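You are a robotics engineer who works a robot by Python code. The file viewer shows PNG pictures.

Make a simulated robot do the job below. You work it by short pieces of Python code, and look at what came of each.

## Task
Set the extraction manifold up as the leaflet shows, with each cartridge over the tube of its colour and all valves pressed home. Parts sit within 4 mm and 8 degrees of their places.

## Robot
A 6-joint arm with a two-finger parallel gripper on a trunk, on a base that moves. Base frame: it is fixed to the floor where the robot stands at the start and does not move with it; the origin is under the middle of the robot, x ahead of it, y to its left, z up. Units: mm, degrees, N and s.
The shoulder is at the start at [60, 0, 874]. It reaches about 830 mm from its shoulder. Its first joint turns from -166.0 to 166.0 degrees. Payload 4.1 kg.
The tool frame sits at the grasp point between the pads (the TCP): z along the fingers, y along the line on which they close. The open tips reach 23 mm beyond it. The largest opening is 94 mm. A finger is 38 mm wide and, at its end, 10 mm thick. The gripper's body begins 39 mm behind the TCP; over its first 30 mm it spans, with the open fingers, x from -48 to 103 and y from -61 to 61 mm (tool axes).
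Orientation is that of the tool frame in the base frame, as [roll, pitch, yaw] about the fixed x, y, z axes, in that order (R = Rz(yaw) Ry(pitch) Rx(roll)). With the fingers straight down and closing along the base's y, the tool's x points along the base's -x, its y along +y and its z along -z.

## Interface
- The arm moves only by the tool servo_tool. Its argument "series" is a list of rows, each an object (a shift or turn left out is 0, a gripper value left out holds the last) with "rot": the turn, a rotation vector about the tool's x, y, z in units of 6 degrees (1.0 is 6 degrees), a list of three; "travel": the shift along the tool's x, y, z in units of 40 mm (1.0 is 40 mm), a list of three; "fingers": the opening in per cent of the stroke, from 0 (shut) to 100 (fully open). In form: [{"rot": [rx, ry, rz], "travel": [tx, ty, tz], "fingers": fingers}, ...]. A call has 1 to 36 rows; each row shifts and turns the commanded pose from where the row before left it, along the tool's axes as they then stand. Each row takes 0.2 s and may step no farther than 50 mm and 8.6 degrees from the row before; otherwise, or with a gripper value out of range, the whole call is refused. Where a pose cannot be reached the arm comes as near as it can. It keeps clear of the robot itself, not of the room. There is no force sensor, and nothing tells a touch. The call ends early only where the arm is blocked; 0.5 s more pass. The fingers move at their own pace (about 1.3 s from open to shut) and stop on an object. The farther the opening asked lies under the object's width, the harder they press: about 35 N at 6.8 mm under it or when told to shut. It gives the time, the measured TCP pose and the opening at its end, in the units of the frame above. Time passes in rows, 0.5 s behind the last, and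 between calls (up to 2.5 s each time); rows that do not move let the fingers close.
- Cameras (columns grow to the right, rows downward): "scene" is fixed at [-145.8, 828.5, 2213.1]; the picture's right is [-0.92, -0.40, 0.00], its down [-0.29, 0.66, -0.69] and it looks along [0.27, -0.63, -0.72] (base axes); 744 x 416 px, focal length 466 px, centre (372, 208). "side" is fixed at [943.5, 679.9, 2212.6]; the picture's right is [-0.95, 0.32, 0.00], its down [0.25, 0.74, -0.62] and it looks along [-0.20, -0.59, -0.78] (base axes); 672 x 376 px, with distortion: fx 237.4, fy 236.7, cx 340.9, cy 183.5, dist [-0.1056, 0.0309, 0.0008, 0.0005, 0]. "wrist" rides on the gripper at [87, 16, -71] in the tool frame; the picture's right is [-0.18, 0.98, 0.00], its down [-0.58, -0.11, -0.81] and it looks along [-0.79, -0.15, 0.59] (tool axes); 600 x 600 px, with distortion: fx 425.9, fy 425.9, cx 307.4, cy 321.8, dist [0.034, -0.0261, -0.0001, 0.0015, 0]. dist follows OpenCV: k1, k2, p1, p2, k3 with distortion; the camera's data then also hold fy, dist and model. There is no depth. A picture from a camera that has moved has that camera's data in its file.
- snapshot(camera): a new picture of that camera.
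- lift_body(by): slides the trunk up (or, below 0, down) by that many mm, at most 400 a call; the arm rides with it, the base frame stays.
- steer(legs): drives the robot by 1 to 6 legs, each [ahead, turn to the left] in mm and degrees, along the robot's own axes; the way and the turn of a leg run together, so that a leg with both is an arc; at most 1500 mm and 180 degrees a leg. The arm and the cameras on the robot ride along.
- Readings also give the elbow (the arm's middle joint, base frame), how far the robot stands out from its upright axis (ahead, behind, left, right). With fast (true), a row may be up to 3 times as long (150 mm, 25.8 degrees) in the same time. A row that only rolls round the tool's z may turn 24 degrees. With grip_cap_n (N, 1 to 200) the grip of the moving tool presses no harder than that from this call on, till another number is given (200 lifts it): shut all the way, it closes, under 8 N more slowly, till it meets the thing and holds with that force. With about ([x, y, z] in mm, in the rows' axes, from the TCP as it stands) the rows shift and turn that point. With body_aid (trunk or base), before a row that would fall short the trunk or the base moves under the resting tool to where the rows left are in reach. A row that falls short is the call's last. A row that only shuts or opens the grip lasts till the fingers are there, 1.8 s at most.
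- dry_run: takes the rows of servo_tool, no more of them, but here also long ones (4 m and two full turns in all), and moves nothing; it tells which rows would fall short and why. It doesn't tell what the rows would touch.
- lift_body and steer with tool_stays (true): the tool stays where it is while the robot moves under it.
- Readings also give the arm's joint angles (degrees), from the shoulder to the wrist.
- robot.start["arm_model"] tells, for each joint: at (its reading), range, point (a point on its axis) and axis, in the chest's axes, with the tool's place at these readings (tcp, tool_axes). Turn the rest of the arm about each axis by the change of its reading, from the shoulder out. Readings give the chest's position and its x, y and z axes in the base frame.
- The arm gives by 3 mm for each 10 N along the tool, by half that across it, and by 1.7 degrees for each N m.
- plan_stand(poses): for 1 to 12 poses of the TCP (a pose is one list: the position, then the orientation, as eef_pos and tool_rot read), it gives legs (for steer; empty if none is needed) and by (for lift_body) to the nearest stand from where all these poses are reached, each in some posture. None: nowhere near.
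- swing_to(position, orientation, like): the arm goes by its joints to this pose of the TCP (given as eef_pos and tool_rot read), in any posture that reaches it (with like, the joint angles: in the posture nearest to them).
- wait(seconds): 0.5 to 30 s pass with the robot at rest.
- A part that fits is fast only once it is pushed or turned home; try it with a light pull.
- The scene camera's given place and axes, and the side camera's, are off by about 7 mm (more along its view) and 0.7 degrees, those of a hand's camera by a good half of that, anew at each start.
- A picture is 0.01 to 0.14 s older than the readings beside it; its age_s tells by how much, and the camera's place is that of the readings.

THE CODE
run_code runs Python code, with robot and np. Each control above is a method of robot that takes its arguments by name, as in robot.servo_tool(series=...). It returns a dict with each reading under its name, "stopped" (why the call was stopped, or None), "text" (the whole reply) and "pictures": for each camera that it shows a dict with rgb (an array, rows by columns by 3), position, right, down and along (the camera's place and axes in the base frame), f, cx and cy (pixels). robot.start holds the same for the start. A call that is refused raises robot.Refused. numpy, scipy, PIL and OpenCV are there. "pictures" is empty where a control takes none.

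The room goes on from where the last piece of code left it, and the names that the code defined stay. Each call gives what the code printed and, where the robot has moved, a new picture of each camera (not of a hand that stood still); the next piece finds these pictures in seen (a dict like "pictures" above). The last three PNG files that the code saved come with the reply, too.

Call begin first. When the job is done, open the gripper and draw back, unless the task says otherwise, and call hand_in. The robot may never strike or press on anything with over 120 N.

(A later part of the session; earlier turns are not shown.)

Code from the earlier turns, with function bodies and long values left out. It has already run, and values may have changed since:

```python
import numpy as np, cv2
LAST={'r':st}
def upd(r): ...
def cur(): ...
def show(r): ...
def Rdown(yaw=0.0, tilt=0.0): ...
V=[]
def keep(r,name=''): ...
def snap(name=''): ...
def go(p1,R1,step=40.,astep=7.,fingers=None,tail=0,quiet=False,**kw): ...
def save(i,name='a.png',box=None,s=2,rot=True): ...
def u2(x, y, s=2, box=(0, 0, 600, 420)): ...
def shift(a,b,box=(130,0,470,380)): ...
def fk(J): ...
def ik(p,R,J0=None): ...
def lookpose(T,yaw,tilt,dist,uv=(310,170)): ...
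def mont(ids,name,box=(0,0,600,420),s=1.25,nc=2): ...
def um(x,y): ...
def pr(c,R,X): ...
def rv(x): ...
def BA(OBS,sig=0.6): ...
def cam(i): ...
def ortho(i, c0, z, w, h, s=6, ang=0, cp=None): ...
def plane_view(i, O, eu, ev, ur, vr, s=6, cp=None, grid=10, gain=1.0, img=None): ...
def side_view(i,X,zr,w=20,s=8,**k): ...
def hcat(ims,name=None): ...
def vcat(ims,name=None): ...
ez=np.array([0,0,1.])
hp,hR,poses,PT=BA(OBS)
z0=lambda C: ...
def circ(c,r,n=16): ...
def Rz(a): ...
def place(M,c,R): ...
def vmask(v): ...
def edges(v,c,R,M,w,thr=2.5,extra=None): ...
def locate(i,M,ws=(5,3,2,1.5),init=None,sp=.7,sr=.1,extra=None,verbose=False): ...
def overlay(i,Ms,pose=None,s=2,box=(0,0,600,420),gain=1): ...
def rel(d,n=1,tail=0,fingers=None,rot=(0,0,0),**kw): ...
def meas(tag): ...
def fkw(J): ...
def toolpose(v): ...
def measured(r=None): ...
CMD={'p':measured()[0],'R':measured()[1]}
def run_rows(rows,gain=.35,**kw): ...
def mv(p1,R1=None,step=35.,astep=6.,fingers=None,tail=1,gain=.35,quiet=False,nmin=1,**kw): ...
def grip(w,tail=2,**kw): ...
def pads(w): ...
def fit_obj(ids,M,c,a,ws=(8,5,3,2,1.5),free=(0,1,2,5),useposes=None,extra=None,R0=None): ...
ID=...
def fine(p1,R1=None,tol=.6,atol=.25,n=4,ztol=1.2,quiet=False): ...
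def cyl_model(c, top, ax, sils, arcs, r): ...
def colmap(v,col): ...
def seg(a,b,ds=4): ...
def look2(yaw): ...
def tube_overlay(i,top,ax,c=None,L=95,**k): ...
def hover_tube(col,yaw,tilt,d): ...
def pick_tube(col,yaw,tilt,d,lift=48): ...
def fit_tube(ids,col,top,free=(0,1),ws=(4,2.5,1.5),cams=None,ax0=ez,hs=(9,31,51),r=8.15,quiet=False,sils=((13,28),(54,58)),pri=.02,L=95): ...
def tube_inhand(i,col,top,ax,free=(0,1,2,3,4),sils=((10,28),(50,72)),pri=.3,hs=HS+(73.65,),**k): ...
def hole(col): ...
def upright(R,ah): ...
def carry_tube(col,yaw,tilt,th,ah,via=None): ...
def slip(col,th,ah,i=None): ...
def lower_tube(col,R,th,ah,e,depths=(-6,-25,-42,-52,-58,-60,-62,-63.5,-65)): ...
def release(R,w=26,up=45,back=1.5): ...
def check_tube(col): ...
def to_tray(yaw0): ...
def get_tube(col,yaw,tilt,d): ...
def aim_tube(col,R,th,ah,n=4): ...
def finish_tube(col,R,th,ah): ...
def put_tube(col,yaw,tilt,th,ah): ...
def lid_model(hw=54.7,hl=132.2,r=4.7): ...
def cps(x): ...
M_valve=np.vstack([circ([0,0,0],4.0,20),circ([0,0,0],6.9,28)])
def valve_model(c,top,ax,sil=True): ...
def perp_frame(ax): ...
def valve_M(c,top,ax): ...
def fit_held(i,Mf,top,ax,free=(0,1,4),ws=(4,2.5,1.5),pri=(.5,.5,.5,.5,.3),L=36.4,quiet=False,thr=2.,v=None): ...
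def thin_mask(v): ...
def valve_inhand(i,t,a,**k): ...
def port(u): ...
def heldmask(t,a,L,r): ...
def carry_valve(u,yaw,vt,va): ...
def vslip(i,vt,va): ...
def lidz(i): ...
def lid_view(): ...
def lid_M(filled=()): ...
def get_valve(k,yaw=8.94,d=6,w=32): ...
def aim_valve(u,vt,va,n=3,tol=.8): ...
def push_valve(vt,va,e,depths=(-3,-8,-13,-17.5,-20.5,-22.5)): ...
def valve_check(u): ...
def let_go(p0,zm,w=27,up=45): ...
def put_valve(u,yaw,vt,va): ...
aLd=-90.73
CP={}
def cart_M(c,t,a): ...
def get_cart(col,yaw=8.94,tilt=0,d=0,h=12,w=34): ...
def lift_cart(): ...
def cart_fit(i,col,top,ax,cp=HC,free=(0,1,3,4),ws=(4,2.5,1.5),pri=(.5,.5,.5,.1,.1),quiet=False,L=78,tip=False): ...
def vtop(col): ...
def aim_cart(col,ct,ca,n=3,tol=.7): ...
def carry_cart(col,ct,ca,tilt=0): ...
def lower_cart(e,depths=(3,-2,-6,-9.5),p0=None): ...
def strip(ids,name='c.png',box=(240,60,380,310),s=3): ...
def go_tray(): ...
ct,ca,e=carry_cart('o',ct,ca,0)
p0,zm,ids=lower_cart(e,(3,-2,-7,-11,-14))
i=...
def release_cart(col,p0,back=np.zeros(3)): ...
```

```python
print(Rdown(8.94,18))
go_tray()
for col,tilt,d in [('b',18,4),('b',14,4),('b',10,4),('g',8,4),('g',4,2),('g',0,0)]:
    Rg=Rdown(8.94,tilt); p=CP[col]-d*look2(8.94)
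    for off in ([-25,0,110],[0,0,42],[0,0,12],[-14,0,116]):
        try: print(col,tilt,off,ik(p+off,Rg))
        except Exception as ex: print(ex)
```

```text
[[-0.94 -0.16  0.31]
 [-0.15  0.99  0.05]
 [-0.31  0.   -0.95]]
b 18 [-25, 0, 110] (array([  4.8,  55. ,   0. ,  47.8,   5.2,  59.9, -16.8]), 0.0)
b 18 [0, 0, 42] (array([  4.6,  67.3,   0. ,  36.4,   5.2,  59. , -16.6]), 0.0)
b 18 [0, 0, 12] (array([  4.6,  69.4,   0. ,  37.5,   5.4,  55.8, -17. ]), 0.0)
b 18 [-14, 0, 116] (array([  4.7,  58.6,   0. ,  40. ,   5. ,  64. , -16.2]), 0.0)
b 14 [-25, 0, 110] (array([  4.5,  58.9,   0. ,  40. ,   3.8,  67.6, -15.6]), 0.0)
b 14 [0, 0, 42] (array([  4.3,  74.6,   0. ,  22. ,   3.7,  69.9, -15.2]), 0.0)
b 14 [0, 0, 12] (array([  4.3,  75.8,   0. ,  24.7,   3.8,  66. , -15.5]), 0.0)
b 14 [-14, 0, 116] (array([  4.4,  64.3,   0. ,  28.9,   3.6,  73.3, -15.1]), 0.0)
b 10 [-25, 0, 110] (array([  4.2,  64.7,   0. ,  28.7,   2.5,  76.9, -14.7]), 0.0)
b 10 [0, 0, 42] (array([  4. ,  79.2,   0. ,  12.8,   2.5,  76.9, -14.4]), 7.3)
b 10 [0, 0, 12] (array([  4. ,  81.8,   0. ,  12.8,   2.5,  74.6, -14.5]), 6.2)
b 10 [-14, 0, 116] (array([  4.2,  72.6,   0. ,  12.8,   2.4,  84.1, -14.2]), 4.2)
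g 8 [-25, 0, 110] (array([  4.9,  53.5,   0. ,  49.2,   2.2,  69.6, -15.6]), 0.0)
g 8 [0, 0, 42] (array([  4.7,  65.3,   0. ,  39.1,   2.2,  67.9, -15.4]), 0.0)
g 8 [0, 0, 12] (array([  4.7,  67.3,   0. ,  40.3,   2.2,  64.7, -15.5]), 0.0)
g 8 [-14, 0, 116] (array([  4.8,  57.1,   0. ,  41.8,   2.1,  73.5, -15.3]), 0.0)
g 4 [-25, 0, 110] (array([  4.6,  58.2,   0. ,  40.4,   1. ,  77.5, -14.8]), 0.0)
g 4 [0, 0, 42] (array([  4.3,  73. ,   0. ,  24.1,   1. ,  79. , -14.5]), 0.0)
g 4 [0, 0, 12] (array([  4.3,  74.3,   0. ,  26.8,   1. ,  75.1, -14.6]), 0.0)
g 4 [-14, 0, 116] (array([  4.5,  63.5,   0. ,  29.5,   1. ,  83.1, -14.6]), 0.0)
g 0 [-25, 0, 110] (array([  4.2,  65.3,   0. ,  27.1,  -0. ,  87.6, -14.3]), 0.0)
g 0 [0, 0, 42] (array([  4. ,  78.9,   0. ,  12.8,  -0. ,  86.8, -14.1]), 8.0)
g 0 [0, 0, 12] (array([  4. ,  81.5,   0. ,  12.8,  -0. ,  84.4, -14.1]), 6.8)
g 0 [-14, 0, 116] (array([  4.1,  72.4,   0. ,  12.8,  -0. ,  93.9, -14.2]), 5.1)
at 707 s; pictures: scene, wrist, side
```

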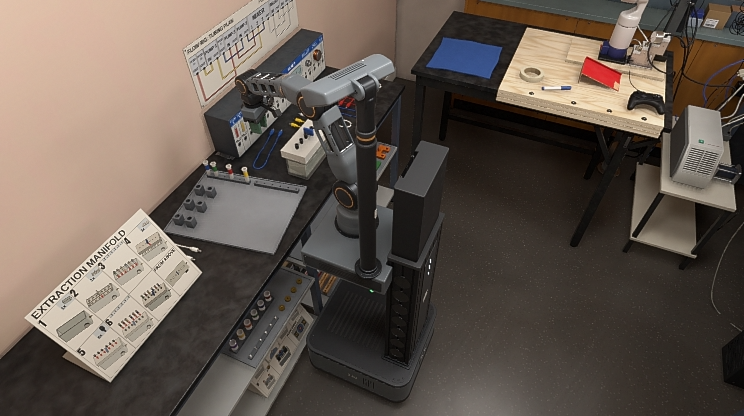

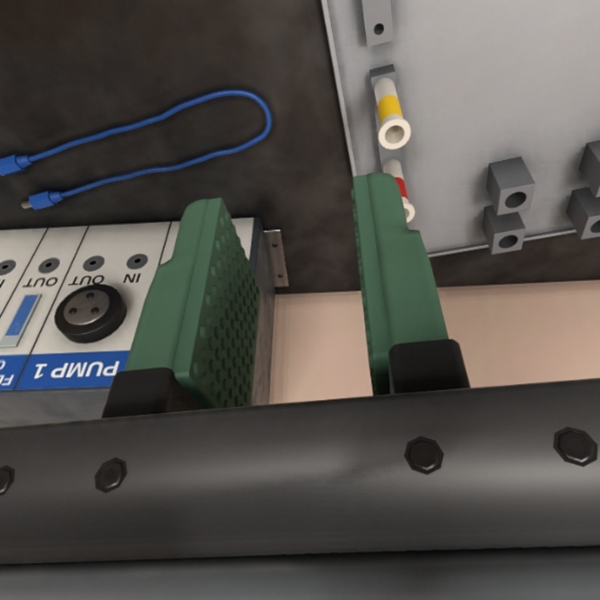

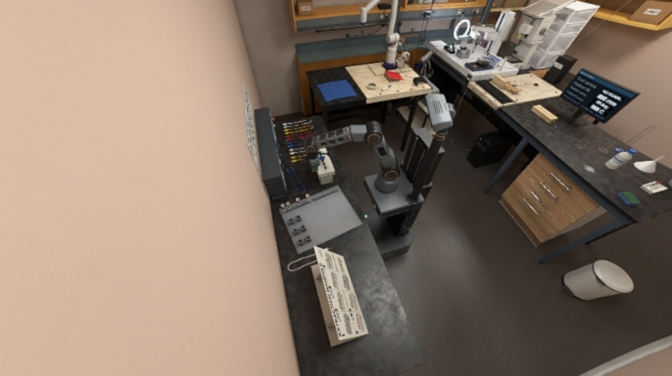

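```python
i,ct,ca=get_cart('b',yaw=8.94,tilt=18,d=3)
```

```text
fine 1 t 711.2 err [-0.56  0.2  -0.37] aerr [0.21 0.08 0.22]
fit n 25 med 0.19 c [1031.38 -208.46  944.4 ] rot [0. 0. 0.]
fine 3 t 714.3 err [0.14 0.38 1.01] aerr [-0.18 -0.25  0.31]
fit n 26 med 0.29 c [1032.48 -208.8   944.4 ] rot [0. 0. 0.]
grip 19.5 t 716.1 e [0.26 0.37 0.57]
exp [ 1.26 -0.31 12.95] [25.62 -0.01 87.05]
cart n [39, 45] med 0.28 top [ 1.44  0.19 12.95] tip [25.95  0.04 87.  ]
at 718 s; pictures: scene, wrist, side, b.png, c.png
```

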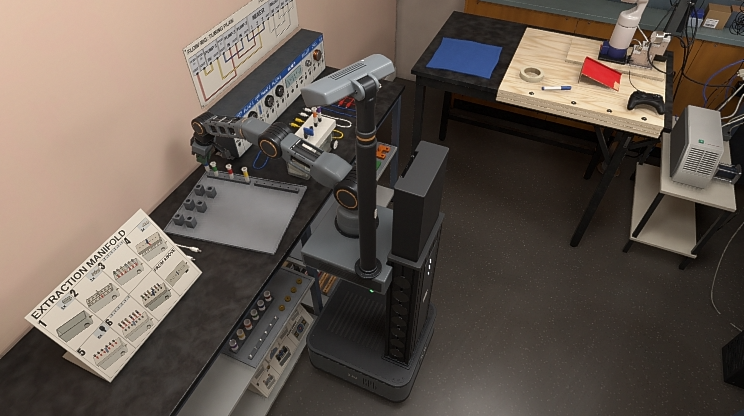

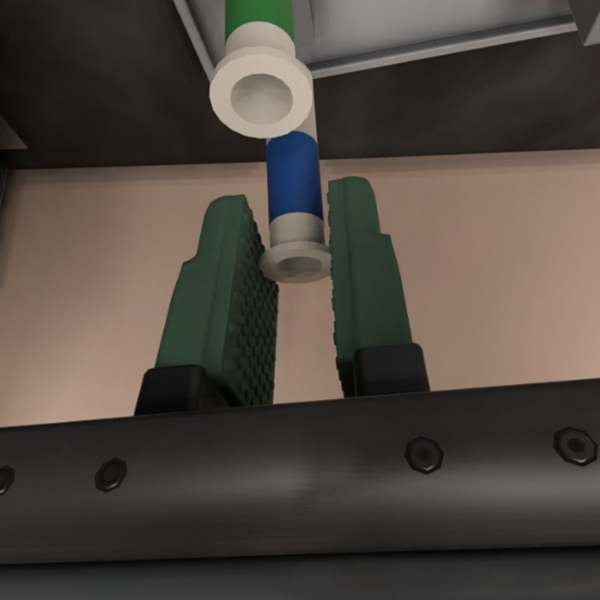

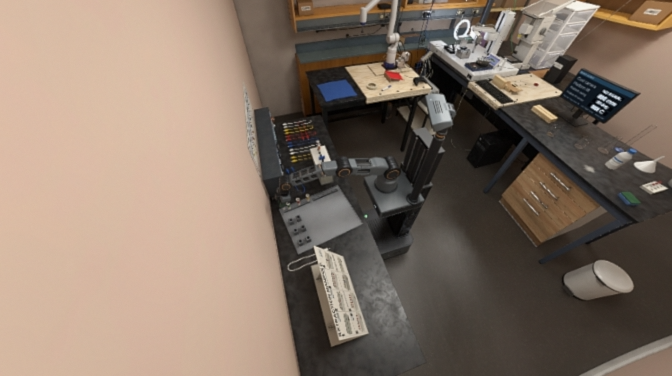

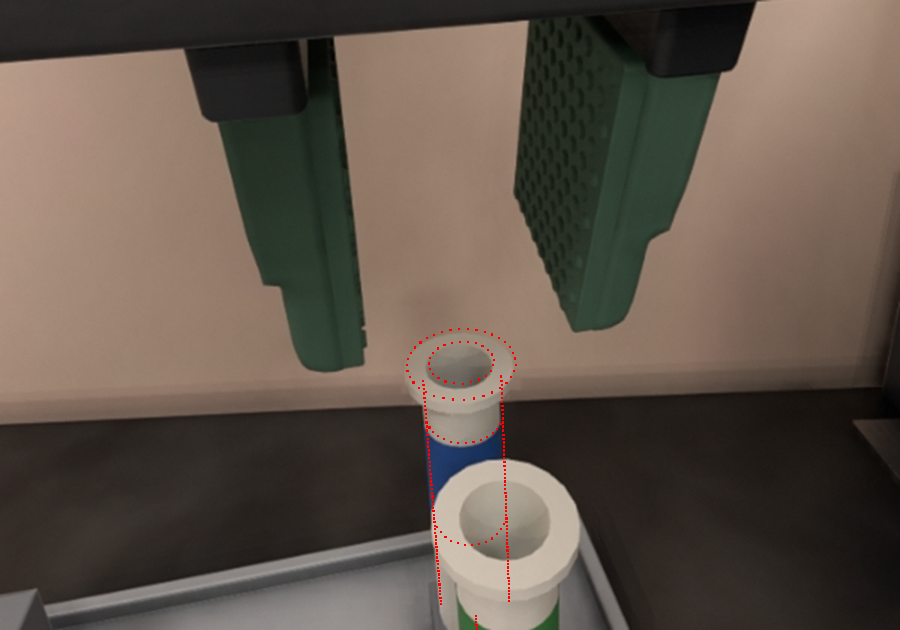

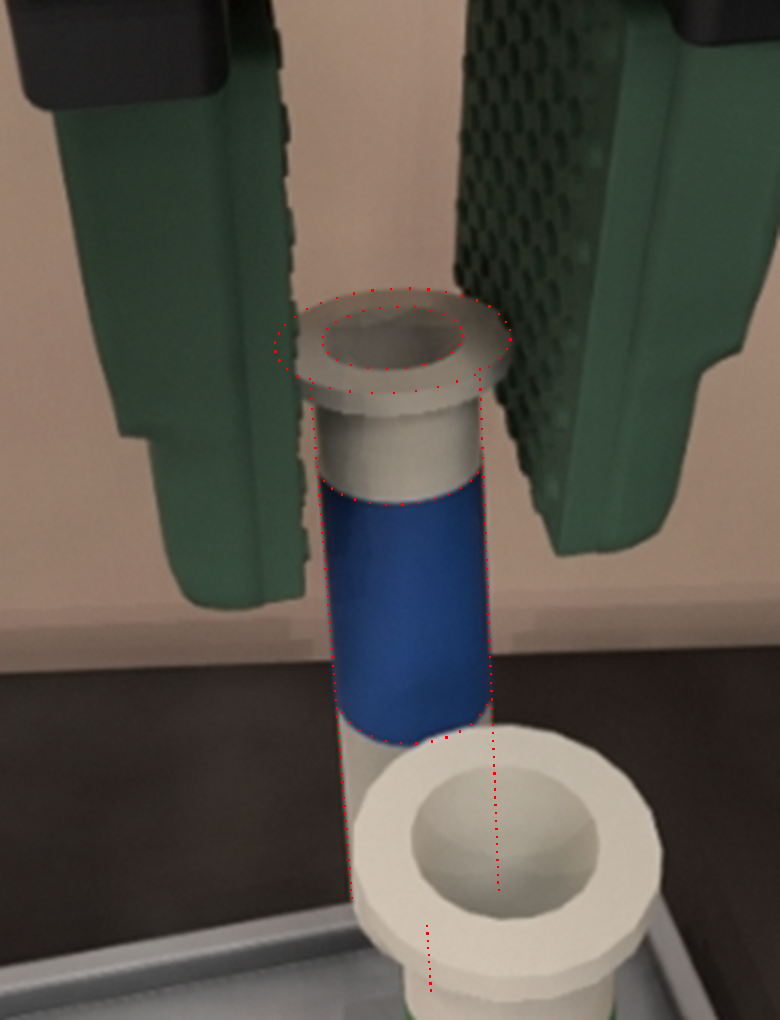

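```python
def carry_cart(col,ct,ca,tilt=0):
    R=upright(Rdown(aLd,tilt),ca); q=vtop(col)-R@(ct-78*ca)
    mv(q+[50,10,58],R,step=22,astep=5,tail=0,quiet=True,gain=0)
    mv(q+[0,2,45],R,step=15,tail=1,quiet=True); mv(q+[0,0,25],R,step=10,tail=1,quiet=True); mv(q+[0,0,11],R,step=8,tail=1,quiet=True); fine(q+[0,0,11],R,n=2,tol=.8,atol=.4)
    return aim_cart(col,ct,ca)
p=CMD['p'].copy(); mv([p[0]-5,p[1],1065],step=12,tail=0,quiet=True,gain=0)
mv([850,-290,1165],Rdown(-30,18),step=22,astep=5,tail=3,quiet=True)
i=snap('carry'); ct,ca=cart_fit(i,'b',ct,ca,tip=True)
overlay(i,[cart_M(hp,ct,ca)],ID,s=3,box=(170,10,430,350)).save('c.png')
R=upright(Rdown(aLd,18),ca); q=vtop('b')-R@(ct-78*ca); print(q)
for off in ([50,10,58],[0,0,11],[0,0,-15]): print(ik(q+off,R))
```

```text
cart n [67, 46] med 0.48 top [ 1.5   0.18 12.95] tip [26.    0.03 87.  ]
[ 695.32 -492.71 1105.37]
(array([ 32.7,  22.7,   0. ,  82.7, -16.8,  65.2,  62.7]), 0.0)
(array([ 37.3,  18.7,   0. ,  96.8, -17.7,  54.4,  61.4]), 0.0)
(array([ 37.3,  20.4,   0. ,  99. , -18.7,  50.6,  63. ]), 0.0)
at 722 s; pictures: scene, wrist, side, c.png
```

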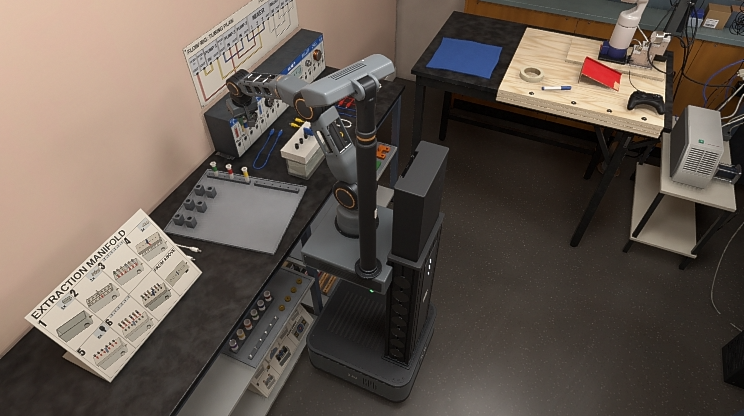

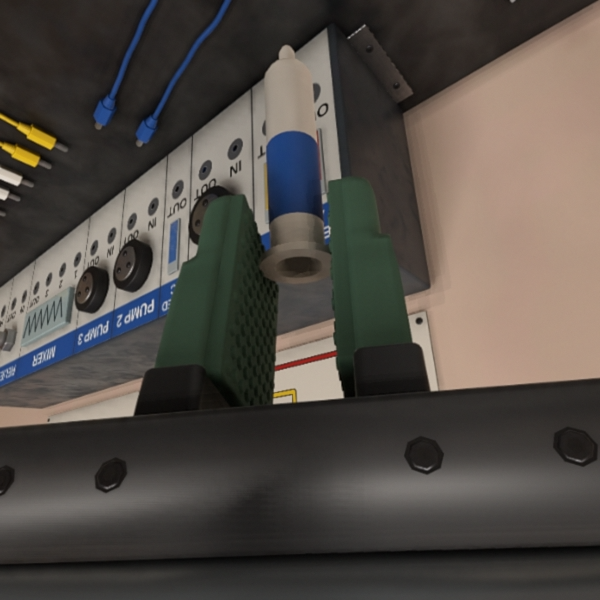

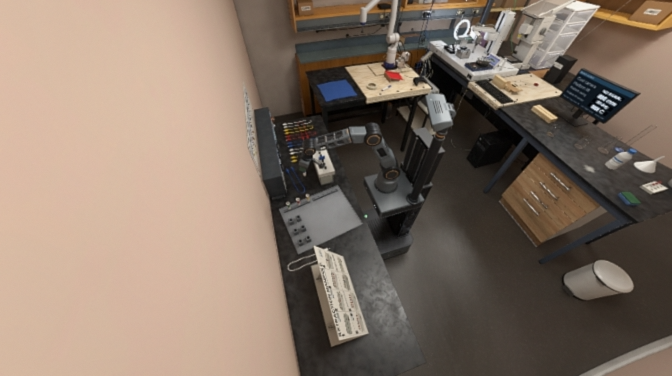

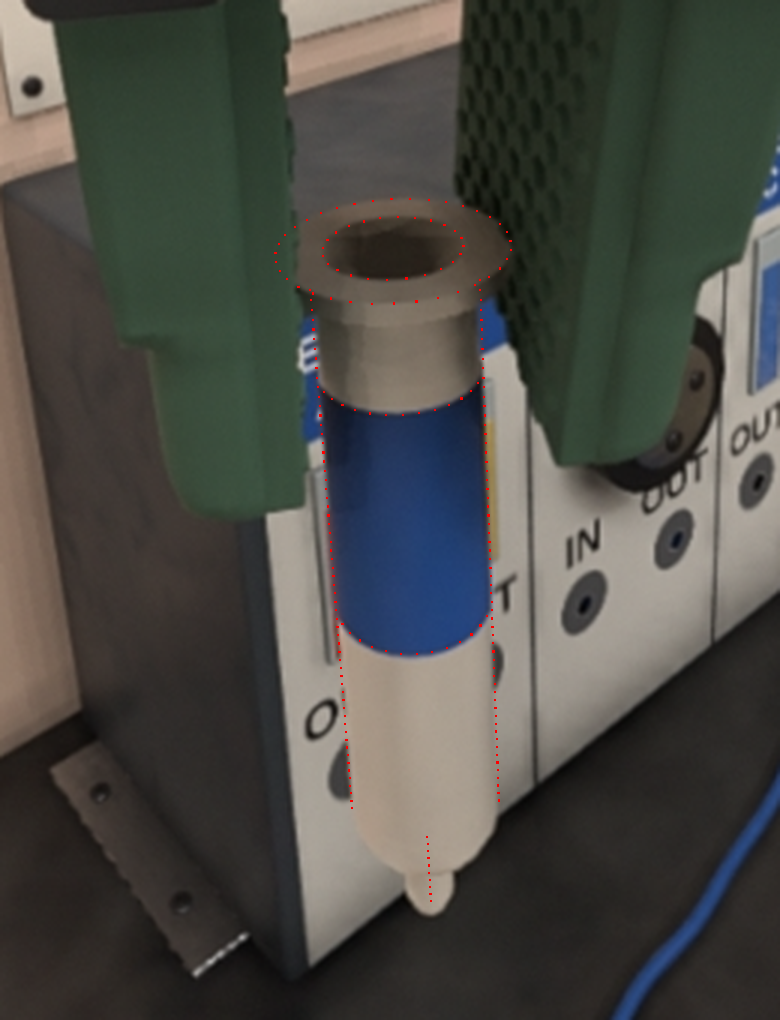

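```python
ct,ca,e=carry_cart('b',ct,ca,18)
i=len(V)-1; pp,Q=toolpose(V[i])
overlay(i,[place(M_valve,vtop('b'),np.eye(3)),place(cart_M(hp,ct,ca),pp,Q)],s=4,box=(200,0,390,290),gain=1.2).save('a.png')
```

```text
fine 0 t 728.8 err [-0.27 -0.18  0.09] aerr [-0.26 -0.12 -0.27]
cart n [52, 45] med 0.53 top [ 1.5  -0.08 12.95] tip [26.25  0.57 86.92]
aim [ 0.59  0.01 11.12] by readings [ 0.45 -0.34 11.11] axis [-0.01  0.    1.  ]
at 729 s; pictures: scene, wrist, side, a.png
```

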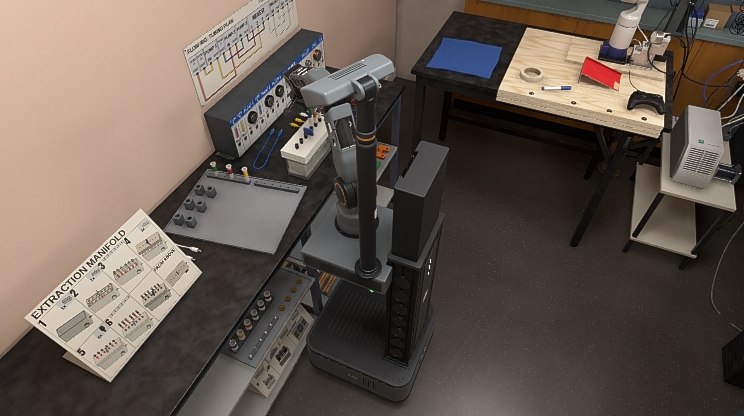

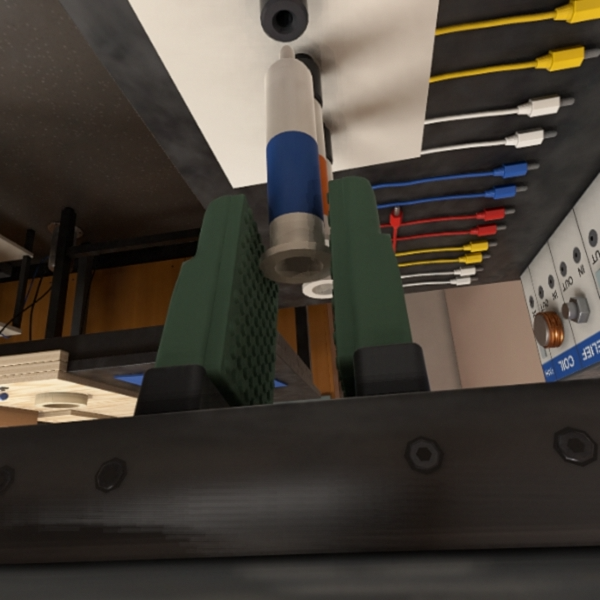

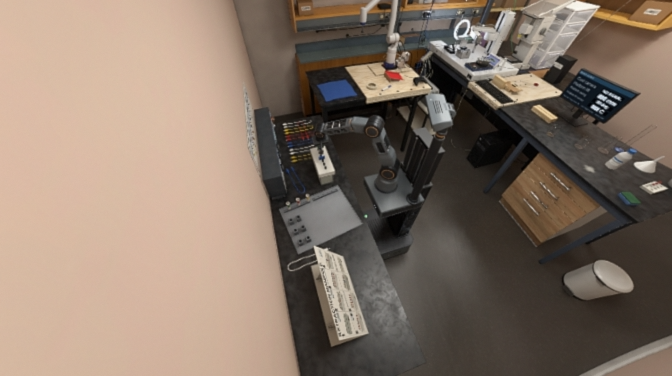

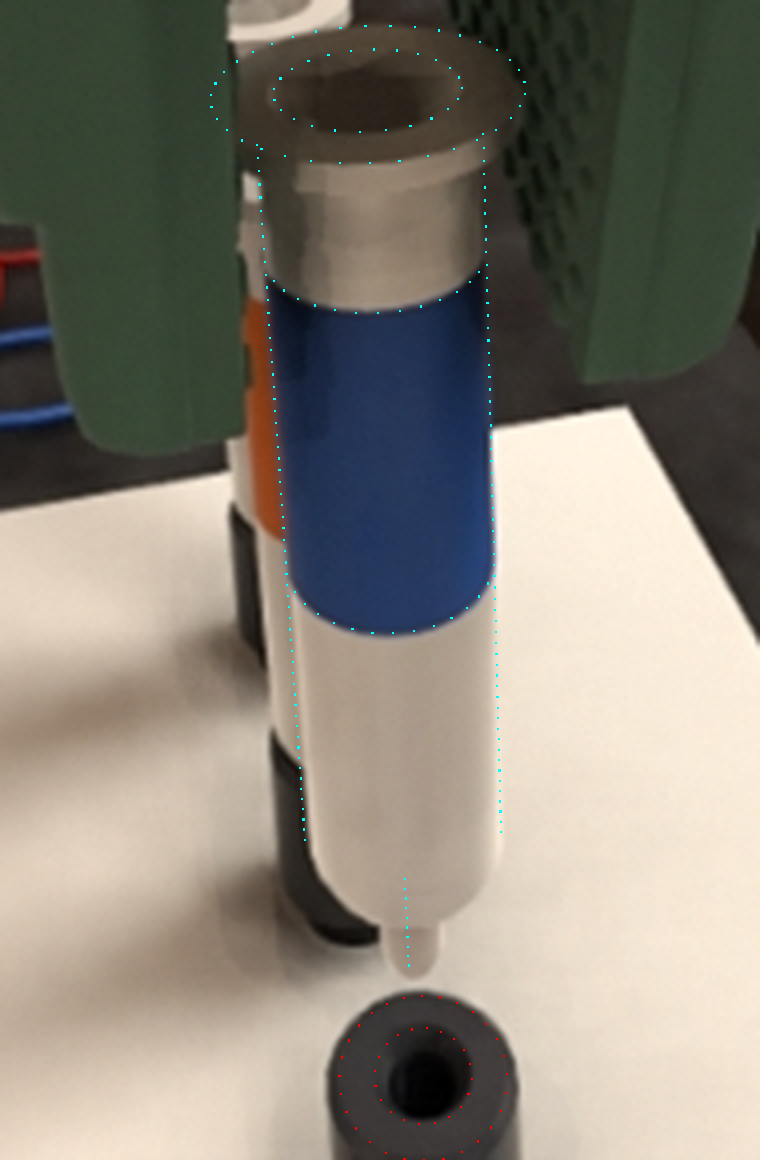

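```python
e=np.array([.1,-.1,11.1])
p0,zm,ids=lower_cart(e,(3,-2,-7,-11,-14))
if zm<-10.5:
    mv(p0+[0,0,-16.5],step=3,tail=2,gain=0,quiet=True); i=snap('push'); ids.append(i); print(measured()[0]-p0)
strip(ids[-4:],box=(225,10,365,300),s=2.8)
for i in ids[-3:]: cart_fit(i,'b',ct,ca,free=(0,1,2,3,4),pri=(.5,.5,.05,.1,.1))
```

```text
cmd 3 meas [0.84 0.65 2.8 ] stop None grip 19.5
cmd -2 meas [ 0.16 -0.08 -1.93] stop None grip 19.5
cmd -7 meas [ 0.3  -0.28 -6.84] stop None grip 19.5
cmd -11 meas [  0.11  -0.33 -10.68] stop None grip 19.5
cmd -14 meas [  0.73   0.1  -11.8 ] stop None grip 19.5
[  0.99  -0.28 -11.67]
cart n [53, 46] med 0.31 top [-1.31 -0.6  16.33] tip [26.87  0.42 89.06]
cart n [54, 46] med 0.25 top [-1.64 -0.61 16.7 ] tip [27.29  0.33 89.13]
cart n [54, 45] med 0.24 top [-1.18 -0.55 16.13] tip [27.2   0.16 88.78]
at 734 s; pictures: scene, wrist, side, c.png
```

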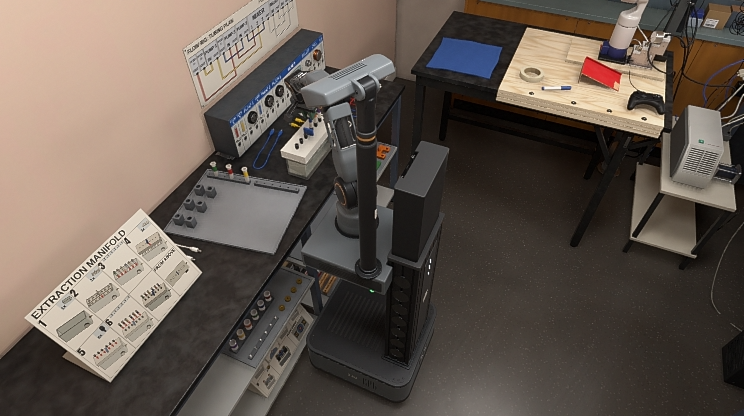

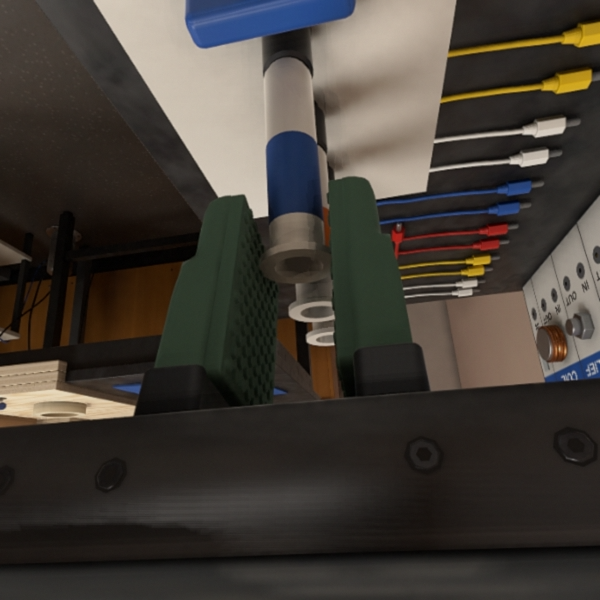

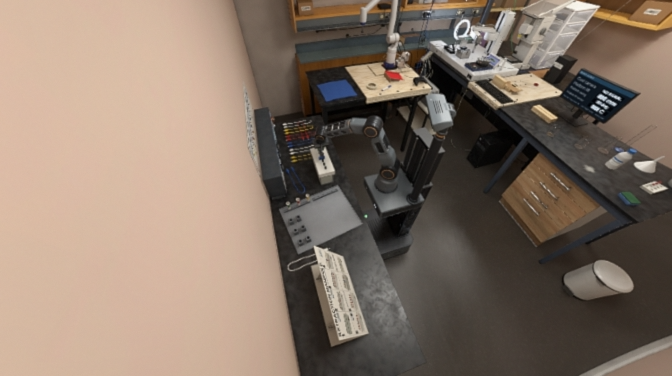

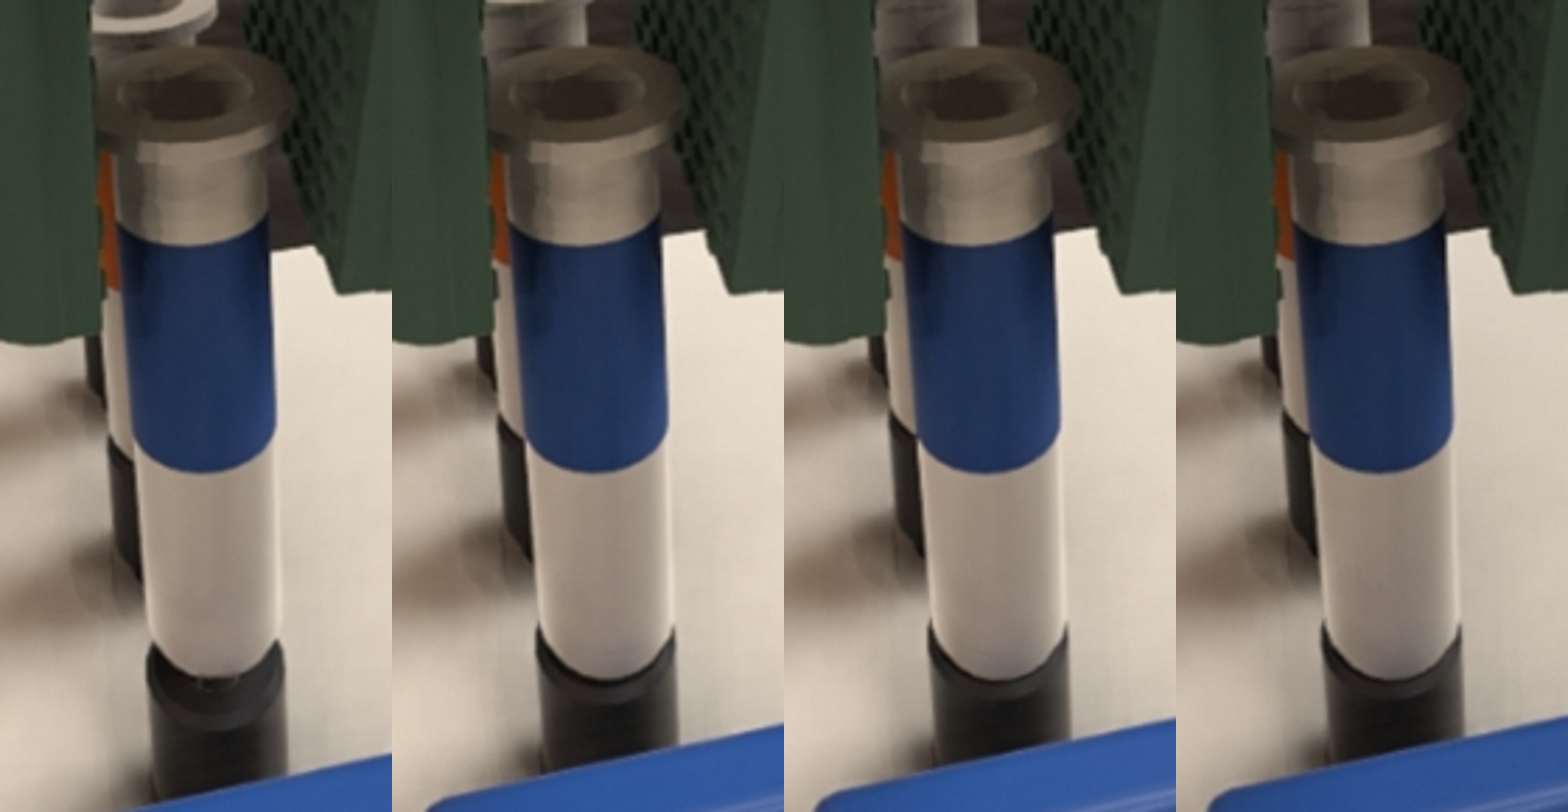

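```python
release_cart('b',p0)
```

```text
[  0.9   -0.07 -11.75]
grip 31.3 t 736.1 e [ 0.42  0.18 -0.51]
[  0.42   0.18 -14.01]
[ 0.86 -0.31  0.78]
at 738 s; pictures: scene, wrist, side, c.png, b.png
```

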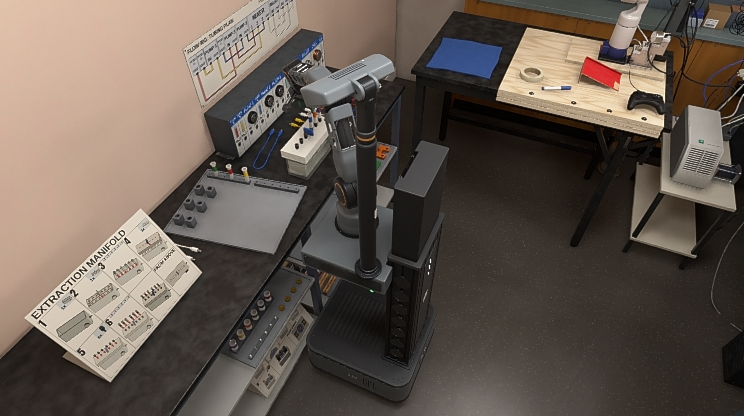

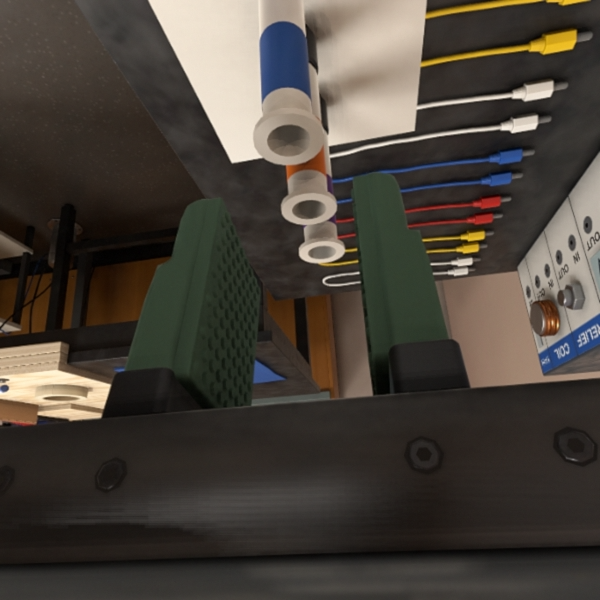

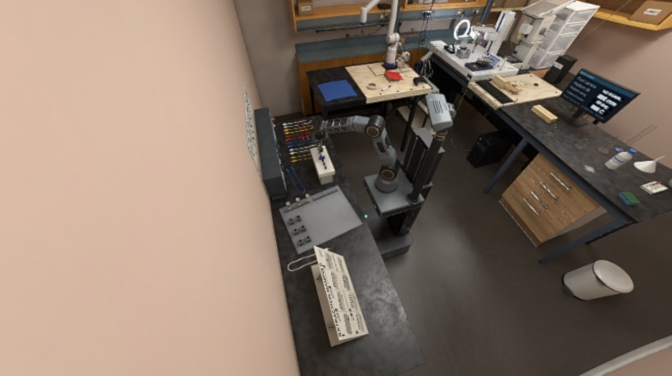

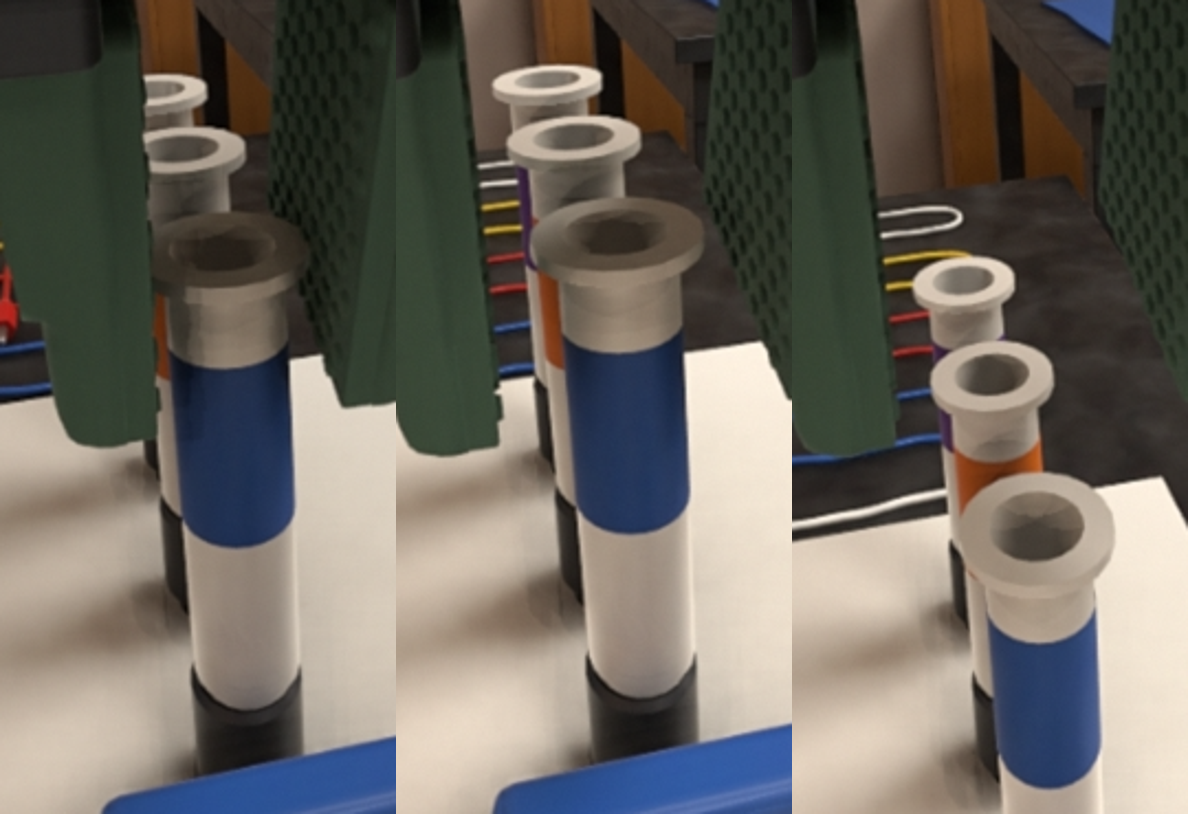

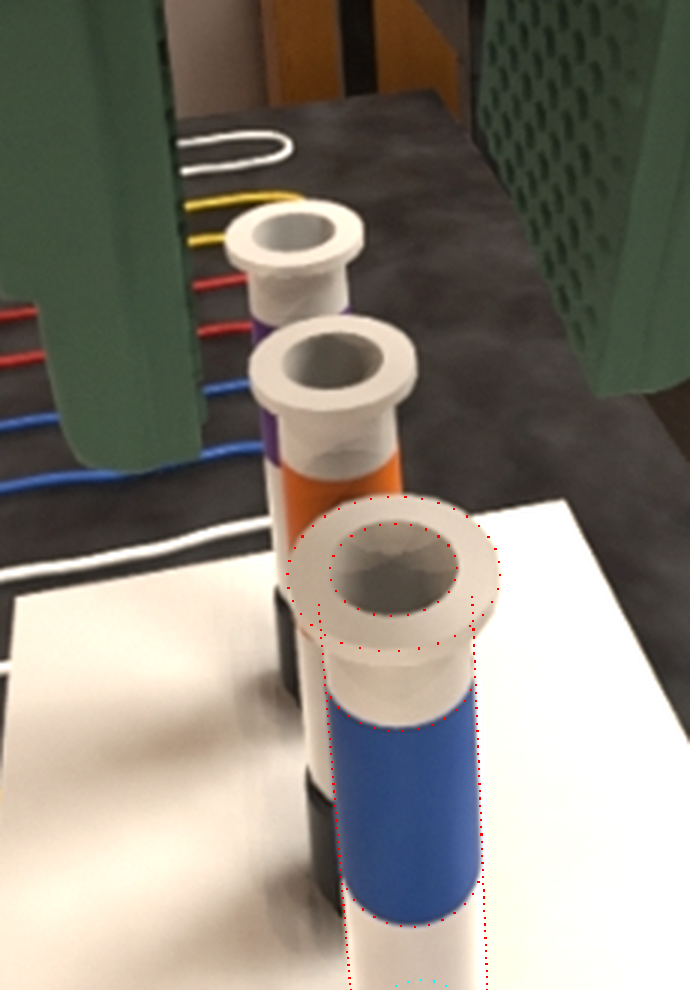

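```python
go_tray()
i,ct,ca=get_cart('y',yaw=8.94)
```

```text
fine 0 t 745.0 err [-0.3   0.75  0.26] aerr [-0.09  0.04  0.23]
fit n 26 med 0.39 c [ 864.18 -234.98  944.4 ] rot [0. 0. 0.]
fine 2 t 747.4 err [-0.44 -0.2   0.63] aerr [-0.11  0.1  -0.2 ]
fit n 20 med 0.22 c [ 864.01 -234.71  944.4 ] rot [0. 0. 0.]
grip 19.5 t 749.0 e [-0.49 -0.26  0.43]
exp [-0.43  0.17 12.4 ] [ 0.07  0.1  90.4 ]
cart n [54, 46] med 0.25 top [-0.19  0.05 12.4 ] tip [ 0.45  1.17 90.39]
at 751 s; pictures: scene, wrist, side, b.png, c.png
```

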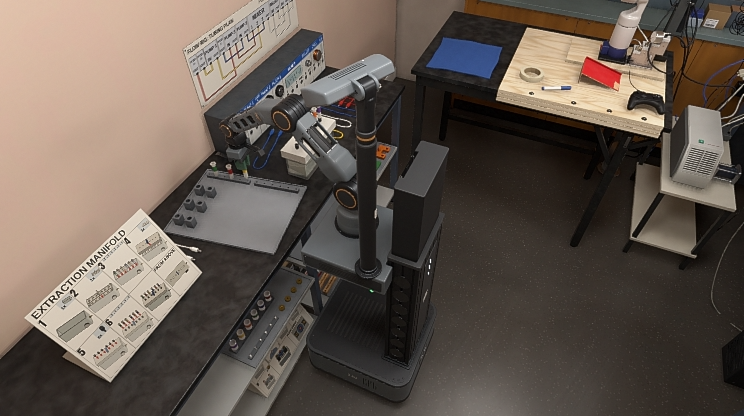

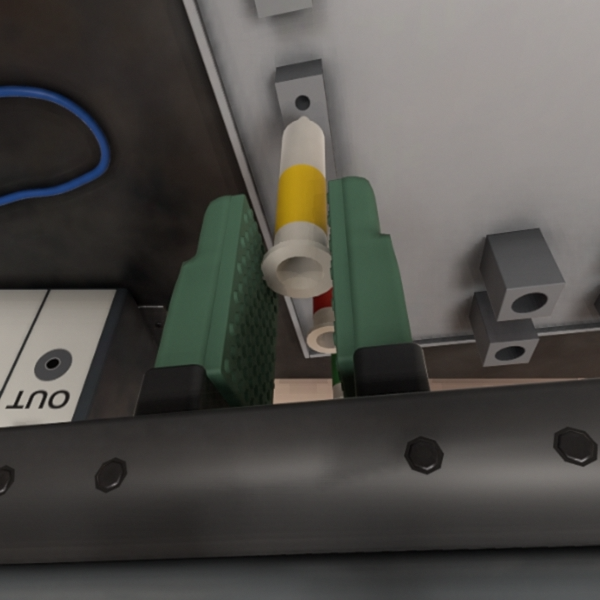

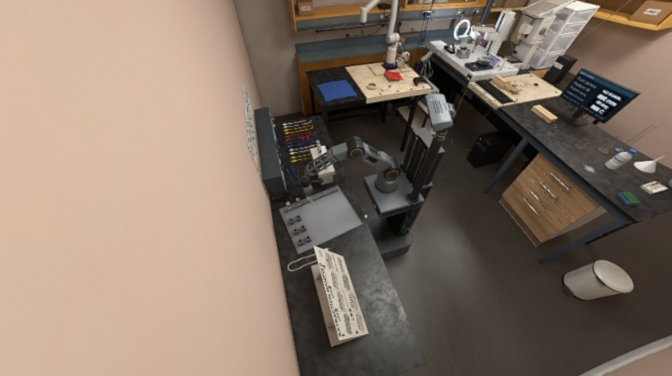

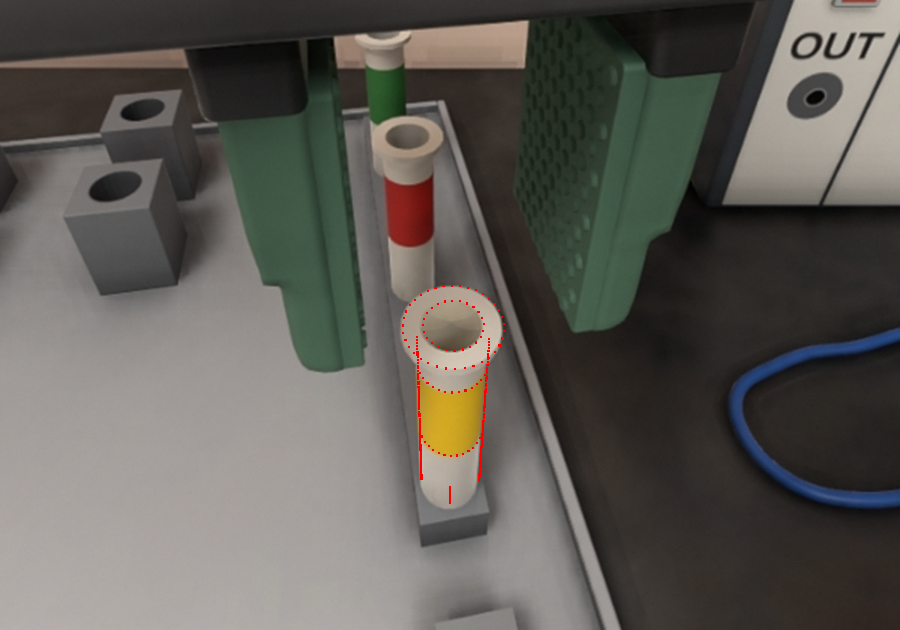

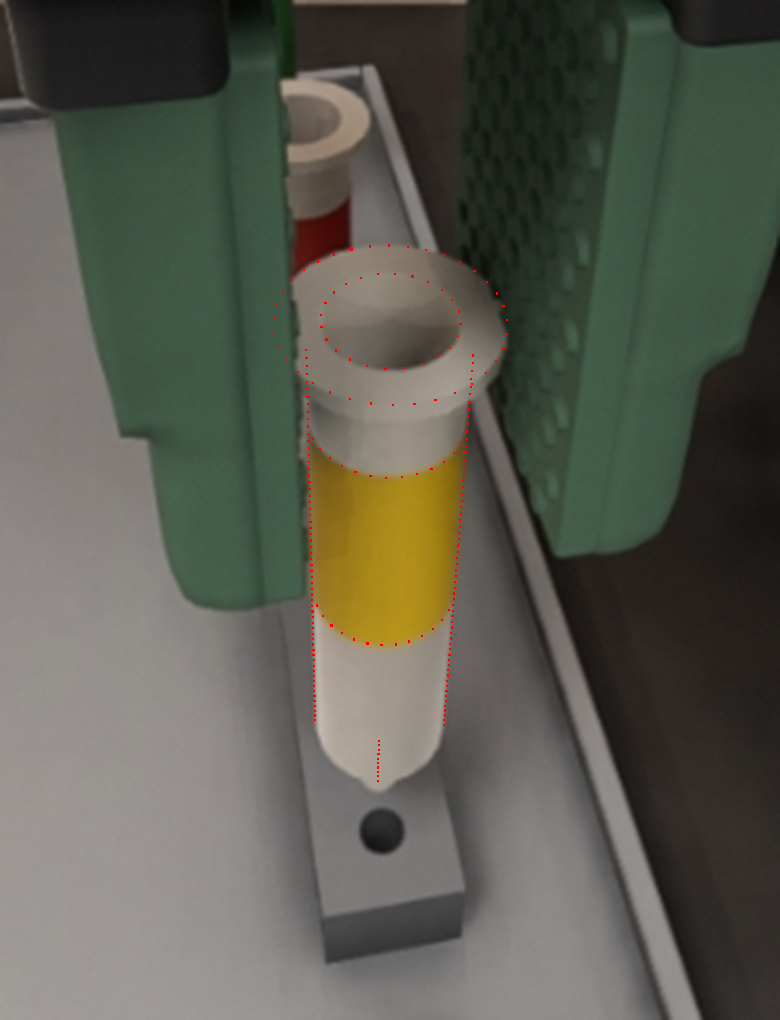

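```python
lift_cart(); mv([830,-290,1160],Rdown(-30,0),step=22,astep=5,tail=3,quiet=True)
i=snap('carry'); ct,ca=cart_fit(i,'y',ct,ca,tip=True)
overlay(i,[cart_M(hp,ct,ca)],ID,s=2,box=(170,40,430,380)).save('c.png')
ct,ca,e=carry_cart('y',ct,ca,0)
```

```text
cart n [68, 46] med 0.21 top [-0.14  0.11 12.4 ] tip [ 0.33  1.07 90.39]
fine 2 t 761.7 err [-0.16  0.51  0.48] aerr [-0.09  0.1   0.16]
cart n [59, 45] med 0.21 top [-0.24  0.17 12.4 ] tip [ 0.64  1.14 90.39]
aim [-0.89  0.68 11.57] by readings [-0.24  0.68 11.48] axis [ 0. -0.  1.]
aim [-0.52 -0.82 10.65] by readings [-0.21 -0.25 10.72] axis [ 0. -0.  1.]
aim [ 0.55 -0.33 10.73] by readings [ 0.94 -0.17 10.7 ] axis [ 0. -0.  1.]
at 763 s; pictures: scene, wrist, side, c.png, a.png
```

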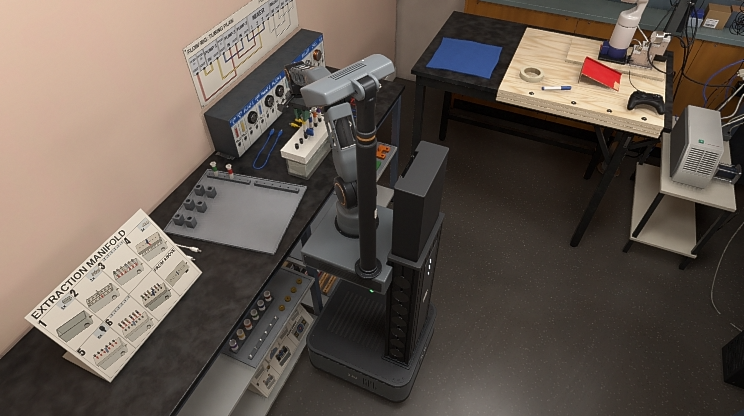

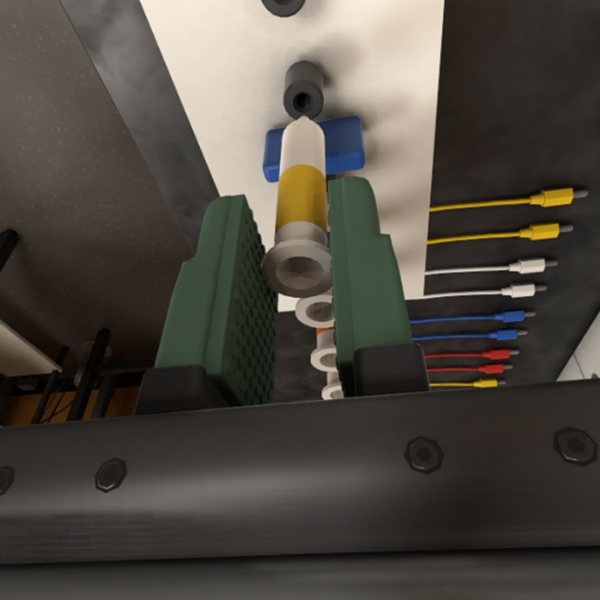

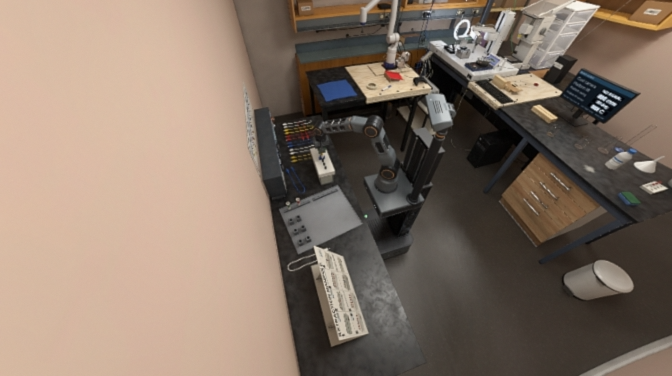

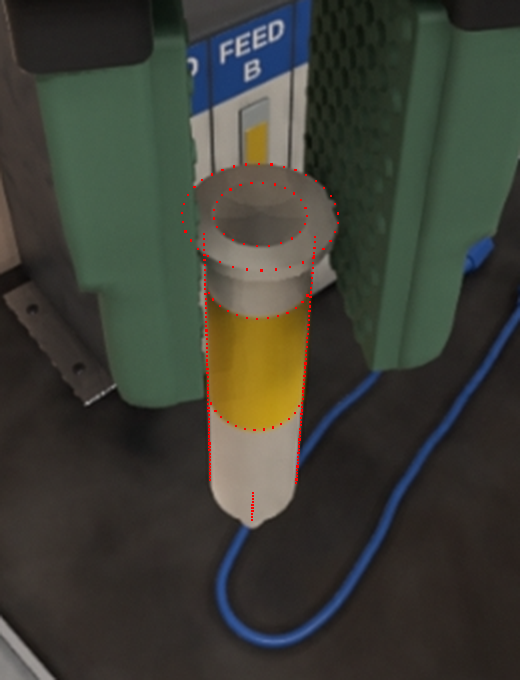

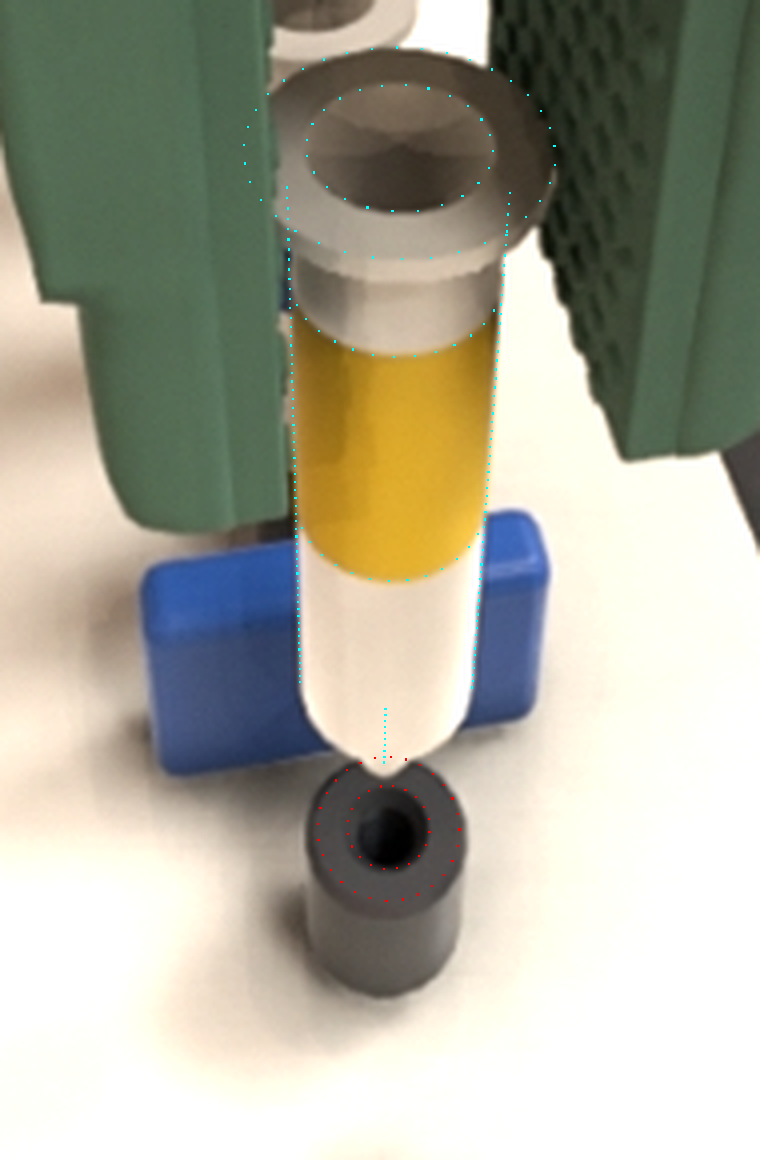

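```python
def seat_cart(col,e,box=(240,60,380,310)):
    p0,zm,ids=lower_cart(e,(3,-2,-7,-11,-14))
    if zm<-10.5:
        mv(p0+[0,0,-16.5],step=3,tail=2,gain=0,quiet=True); i=snap('push'); ids.append(i); print(measured()[0]-p0)
    strip(ids[-4:],box=box,s=2.6)
    for i in ids[-3:]: cart_fit(i,col,ct,ca)
    return p0,zm
p0,zm=seat_cart('y',e)
```

```text
cmd 3 meas [-0.14 -0.01  2.66] stop None grip 19.5
cmd -2 meas [ 0.12  0.03 -0.78] stop None grip 19.5
cmd -7 meas [ 0.18 -0.22 -6.79] stop None grip 19.5
cmd -11 meas [  0.03   1.1  -11.05] stop None grip 19.5
cmd -14 meas [  0.08  -0.1  -11.26] stop None grip 19.5
[ -0.05  -0.17 -11.68]
cart n [60, 44] med 0.2 top [-0.2   0.03 12.4 ] tip [ 0.3   1.18 90.39]
cart n [59, 45] med 0.2 top [-0.21  0.01 12.4 ] tip [ 0.74  1.23 90.39]
cart n [59, 44] med 0.21 top [-0.2   0.03 12.4 ] tip [ 0.73  1.22 90.39]
at 769 s; pictures: scene, wrist, side, c.png
```

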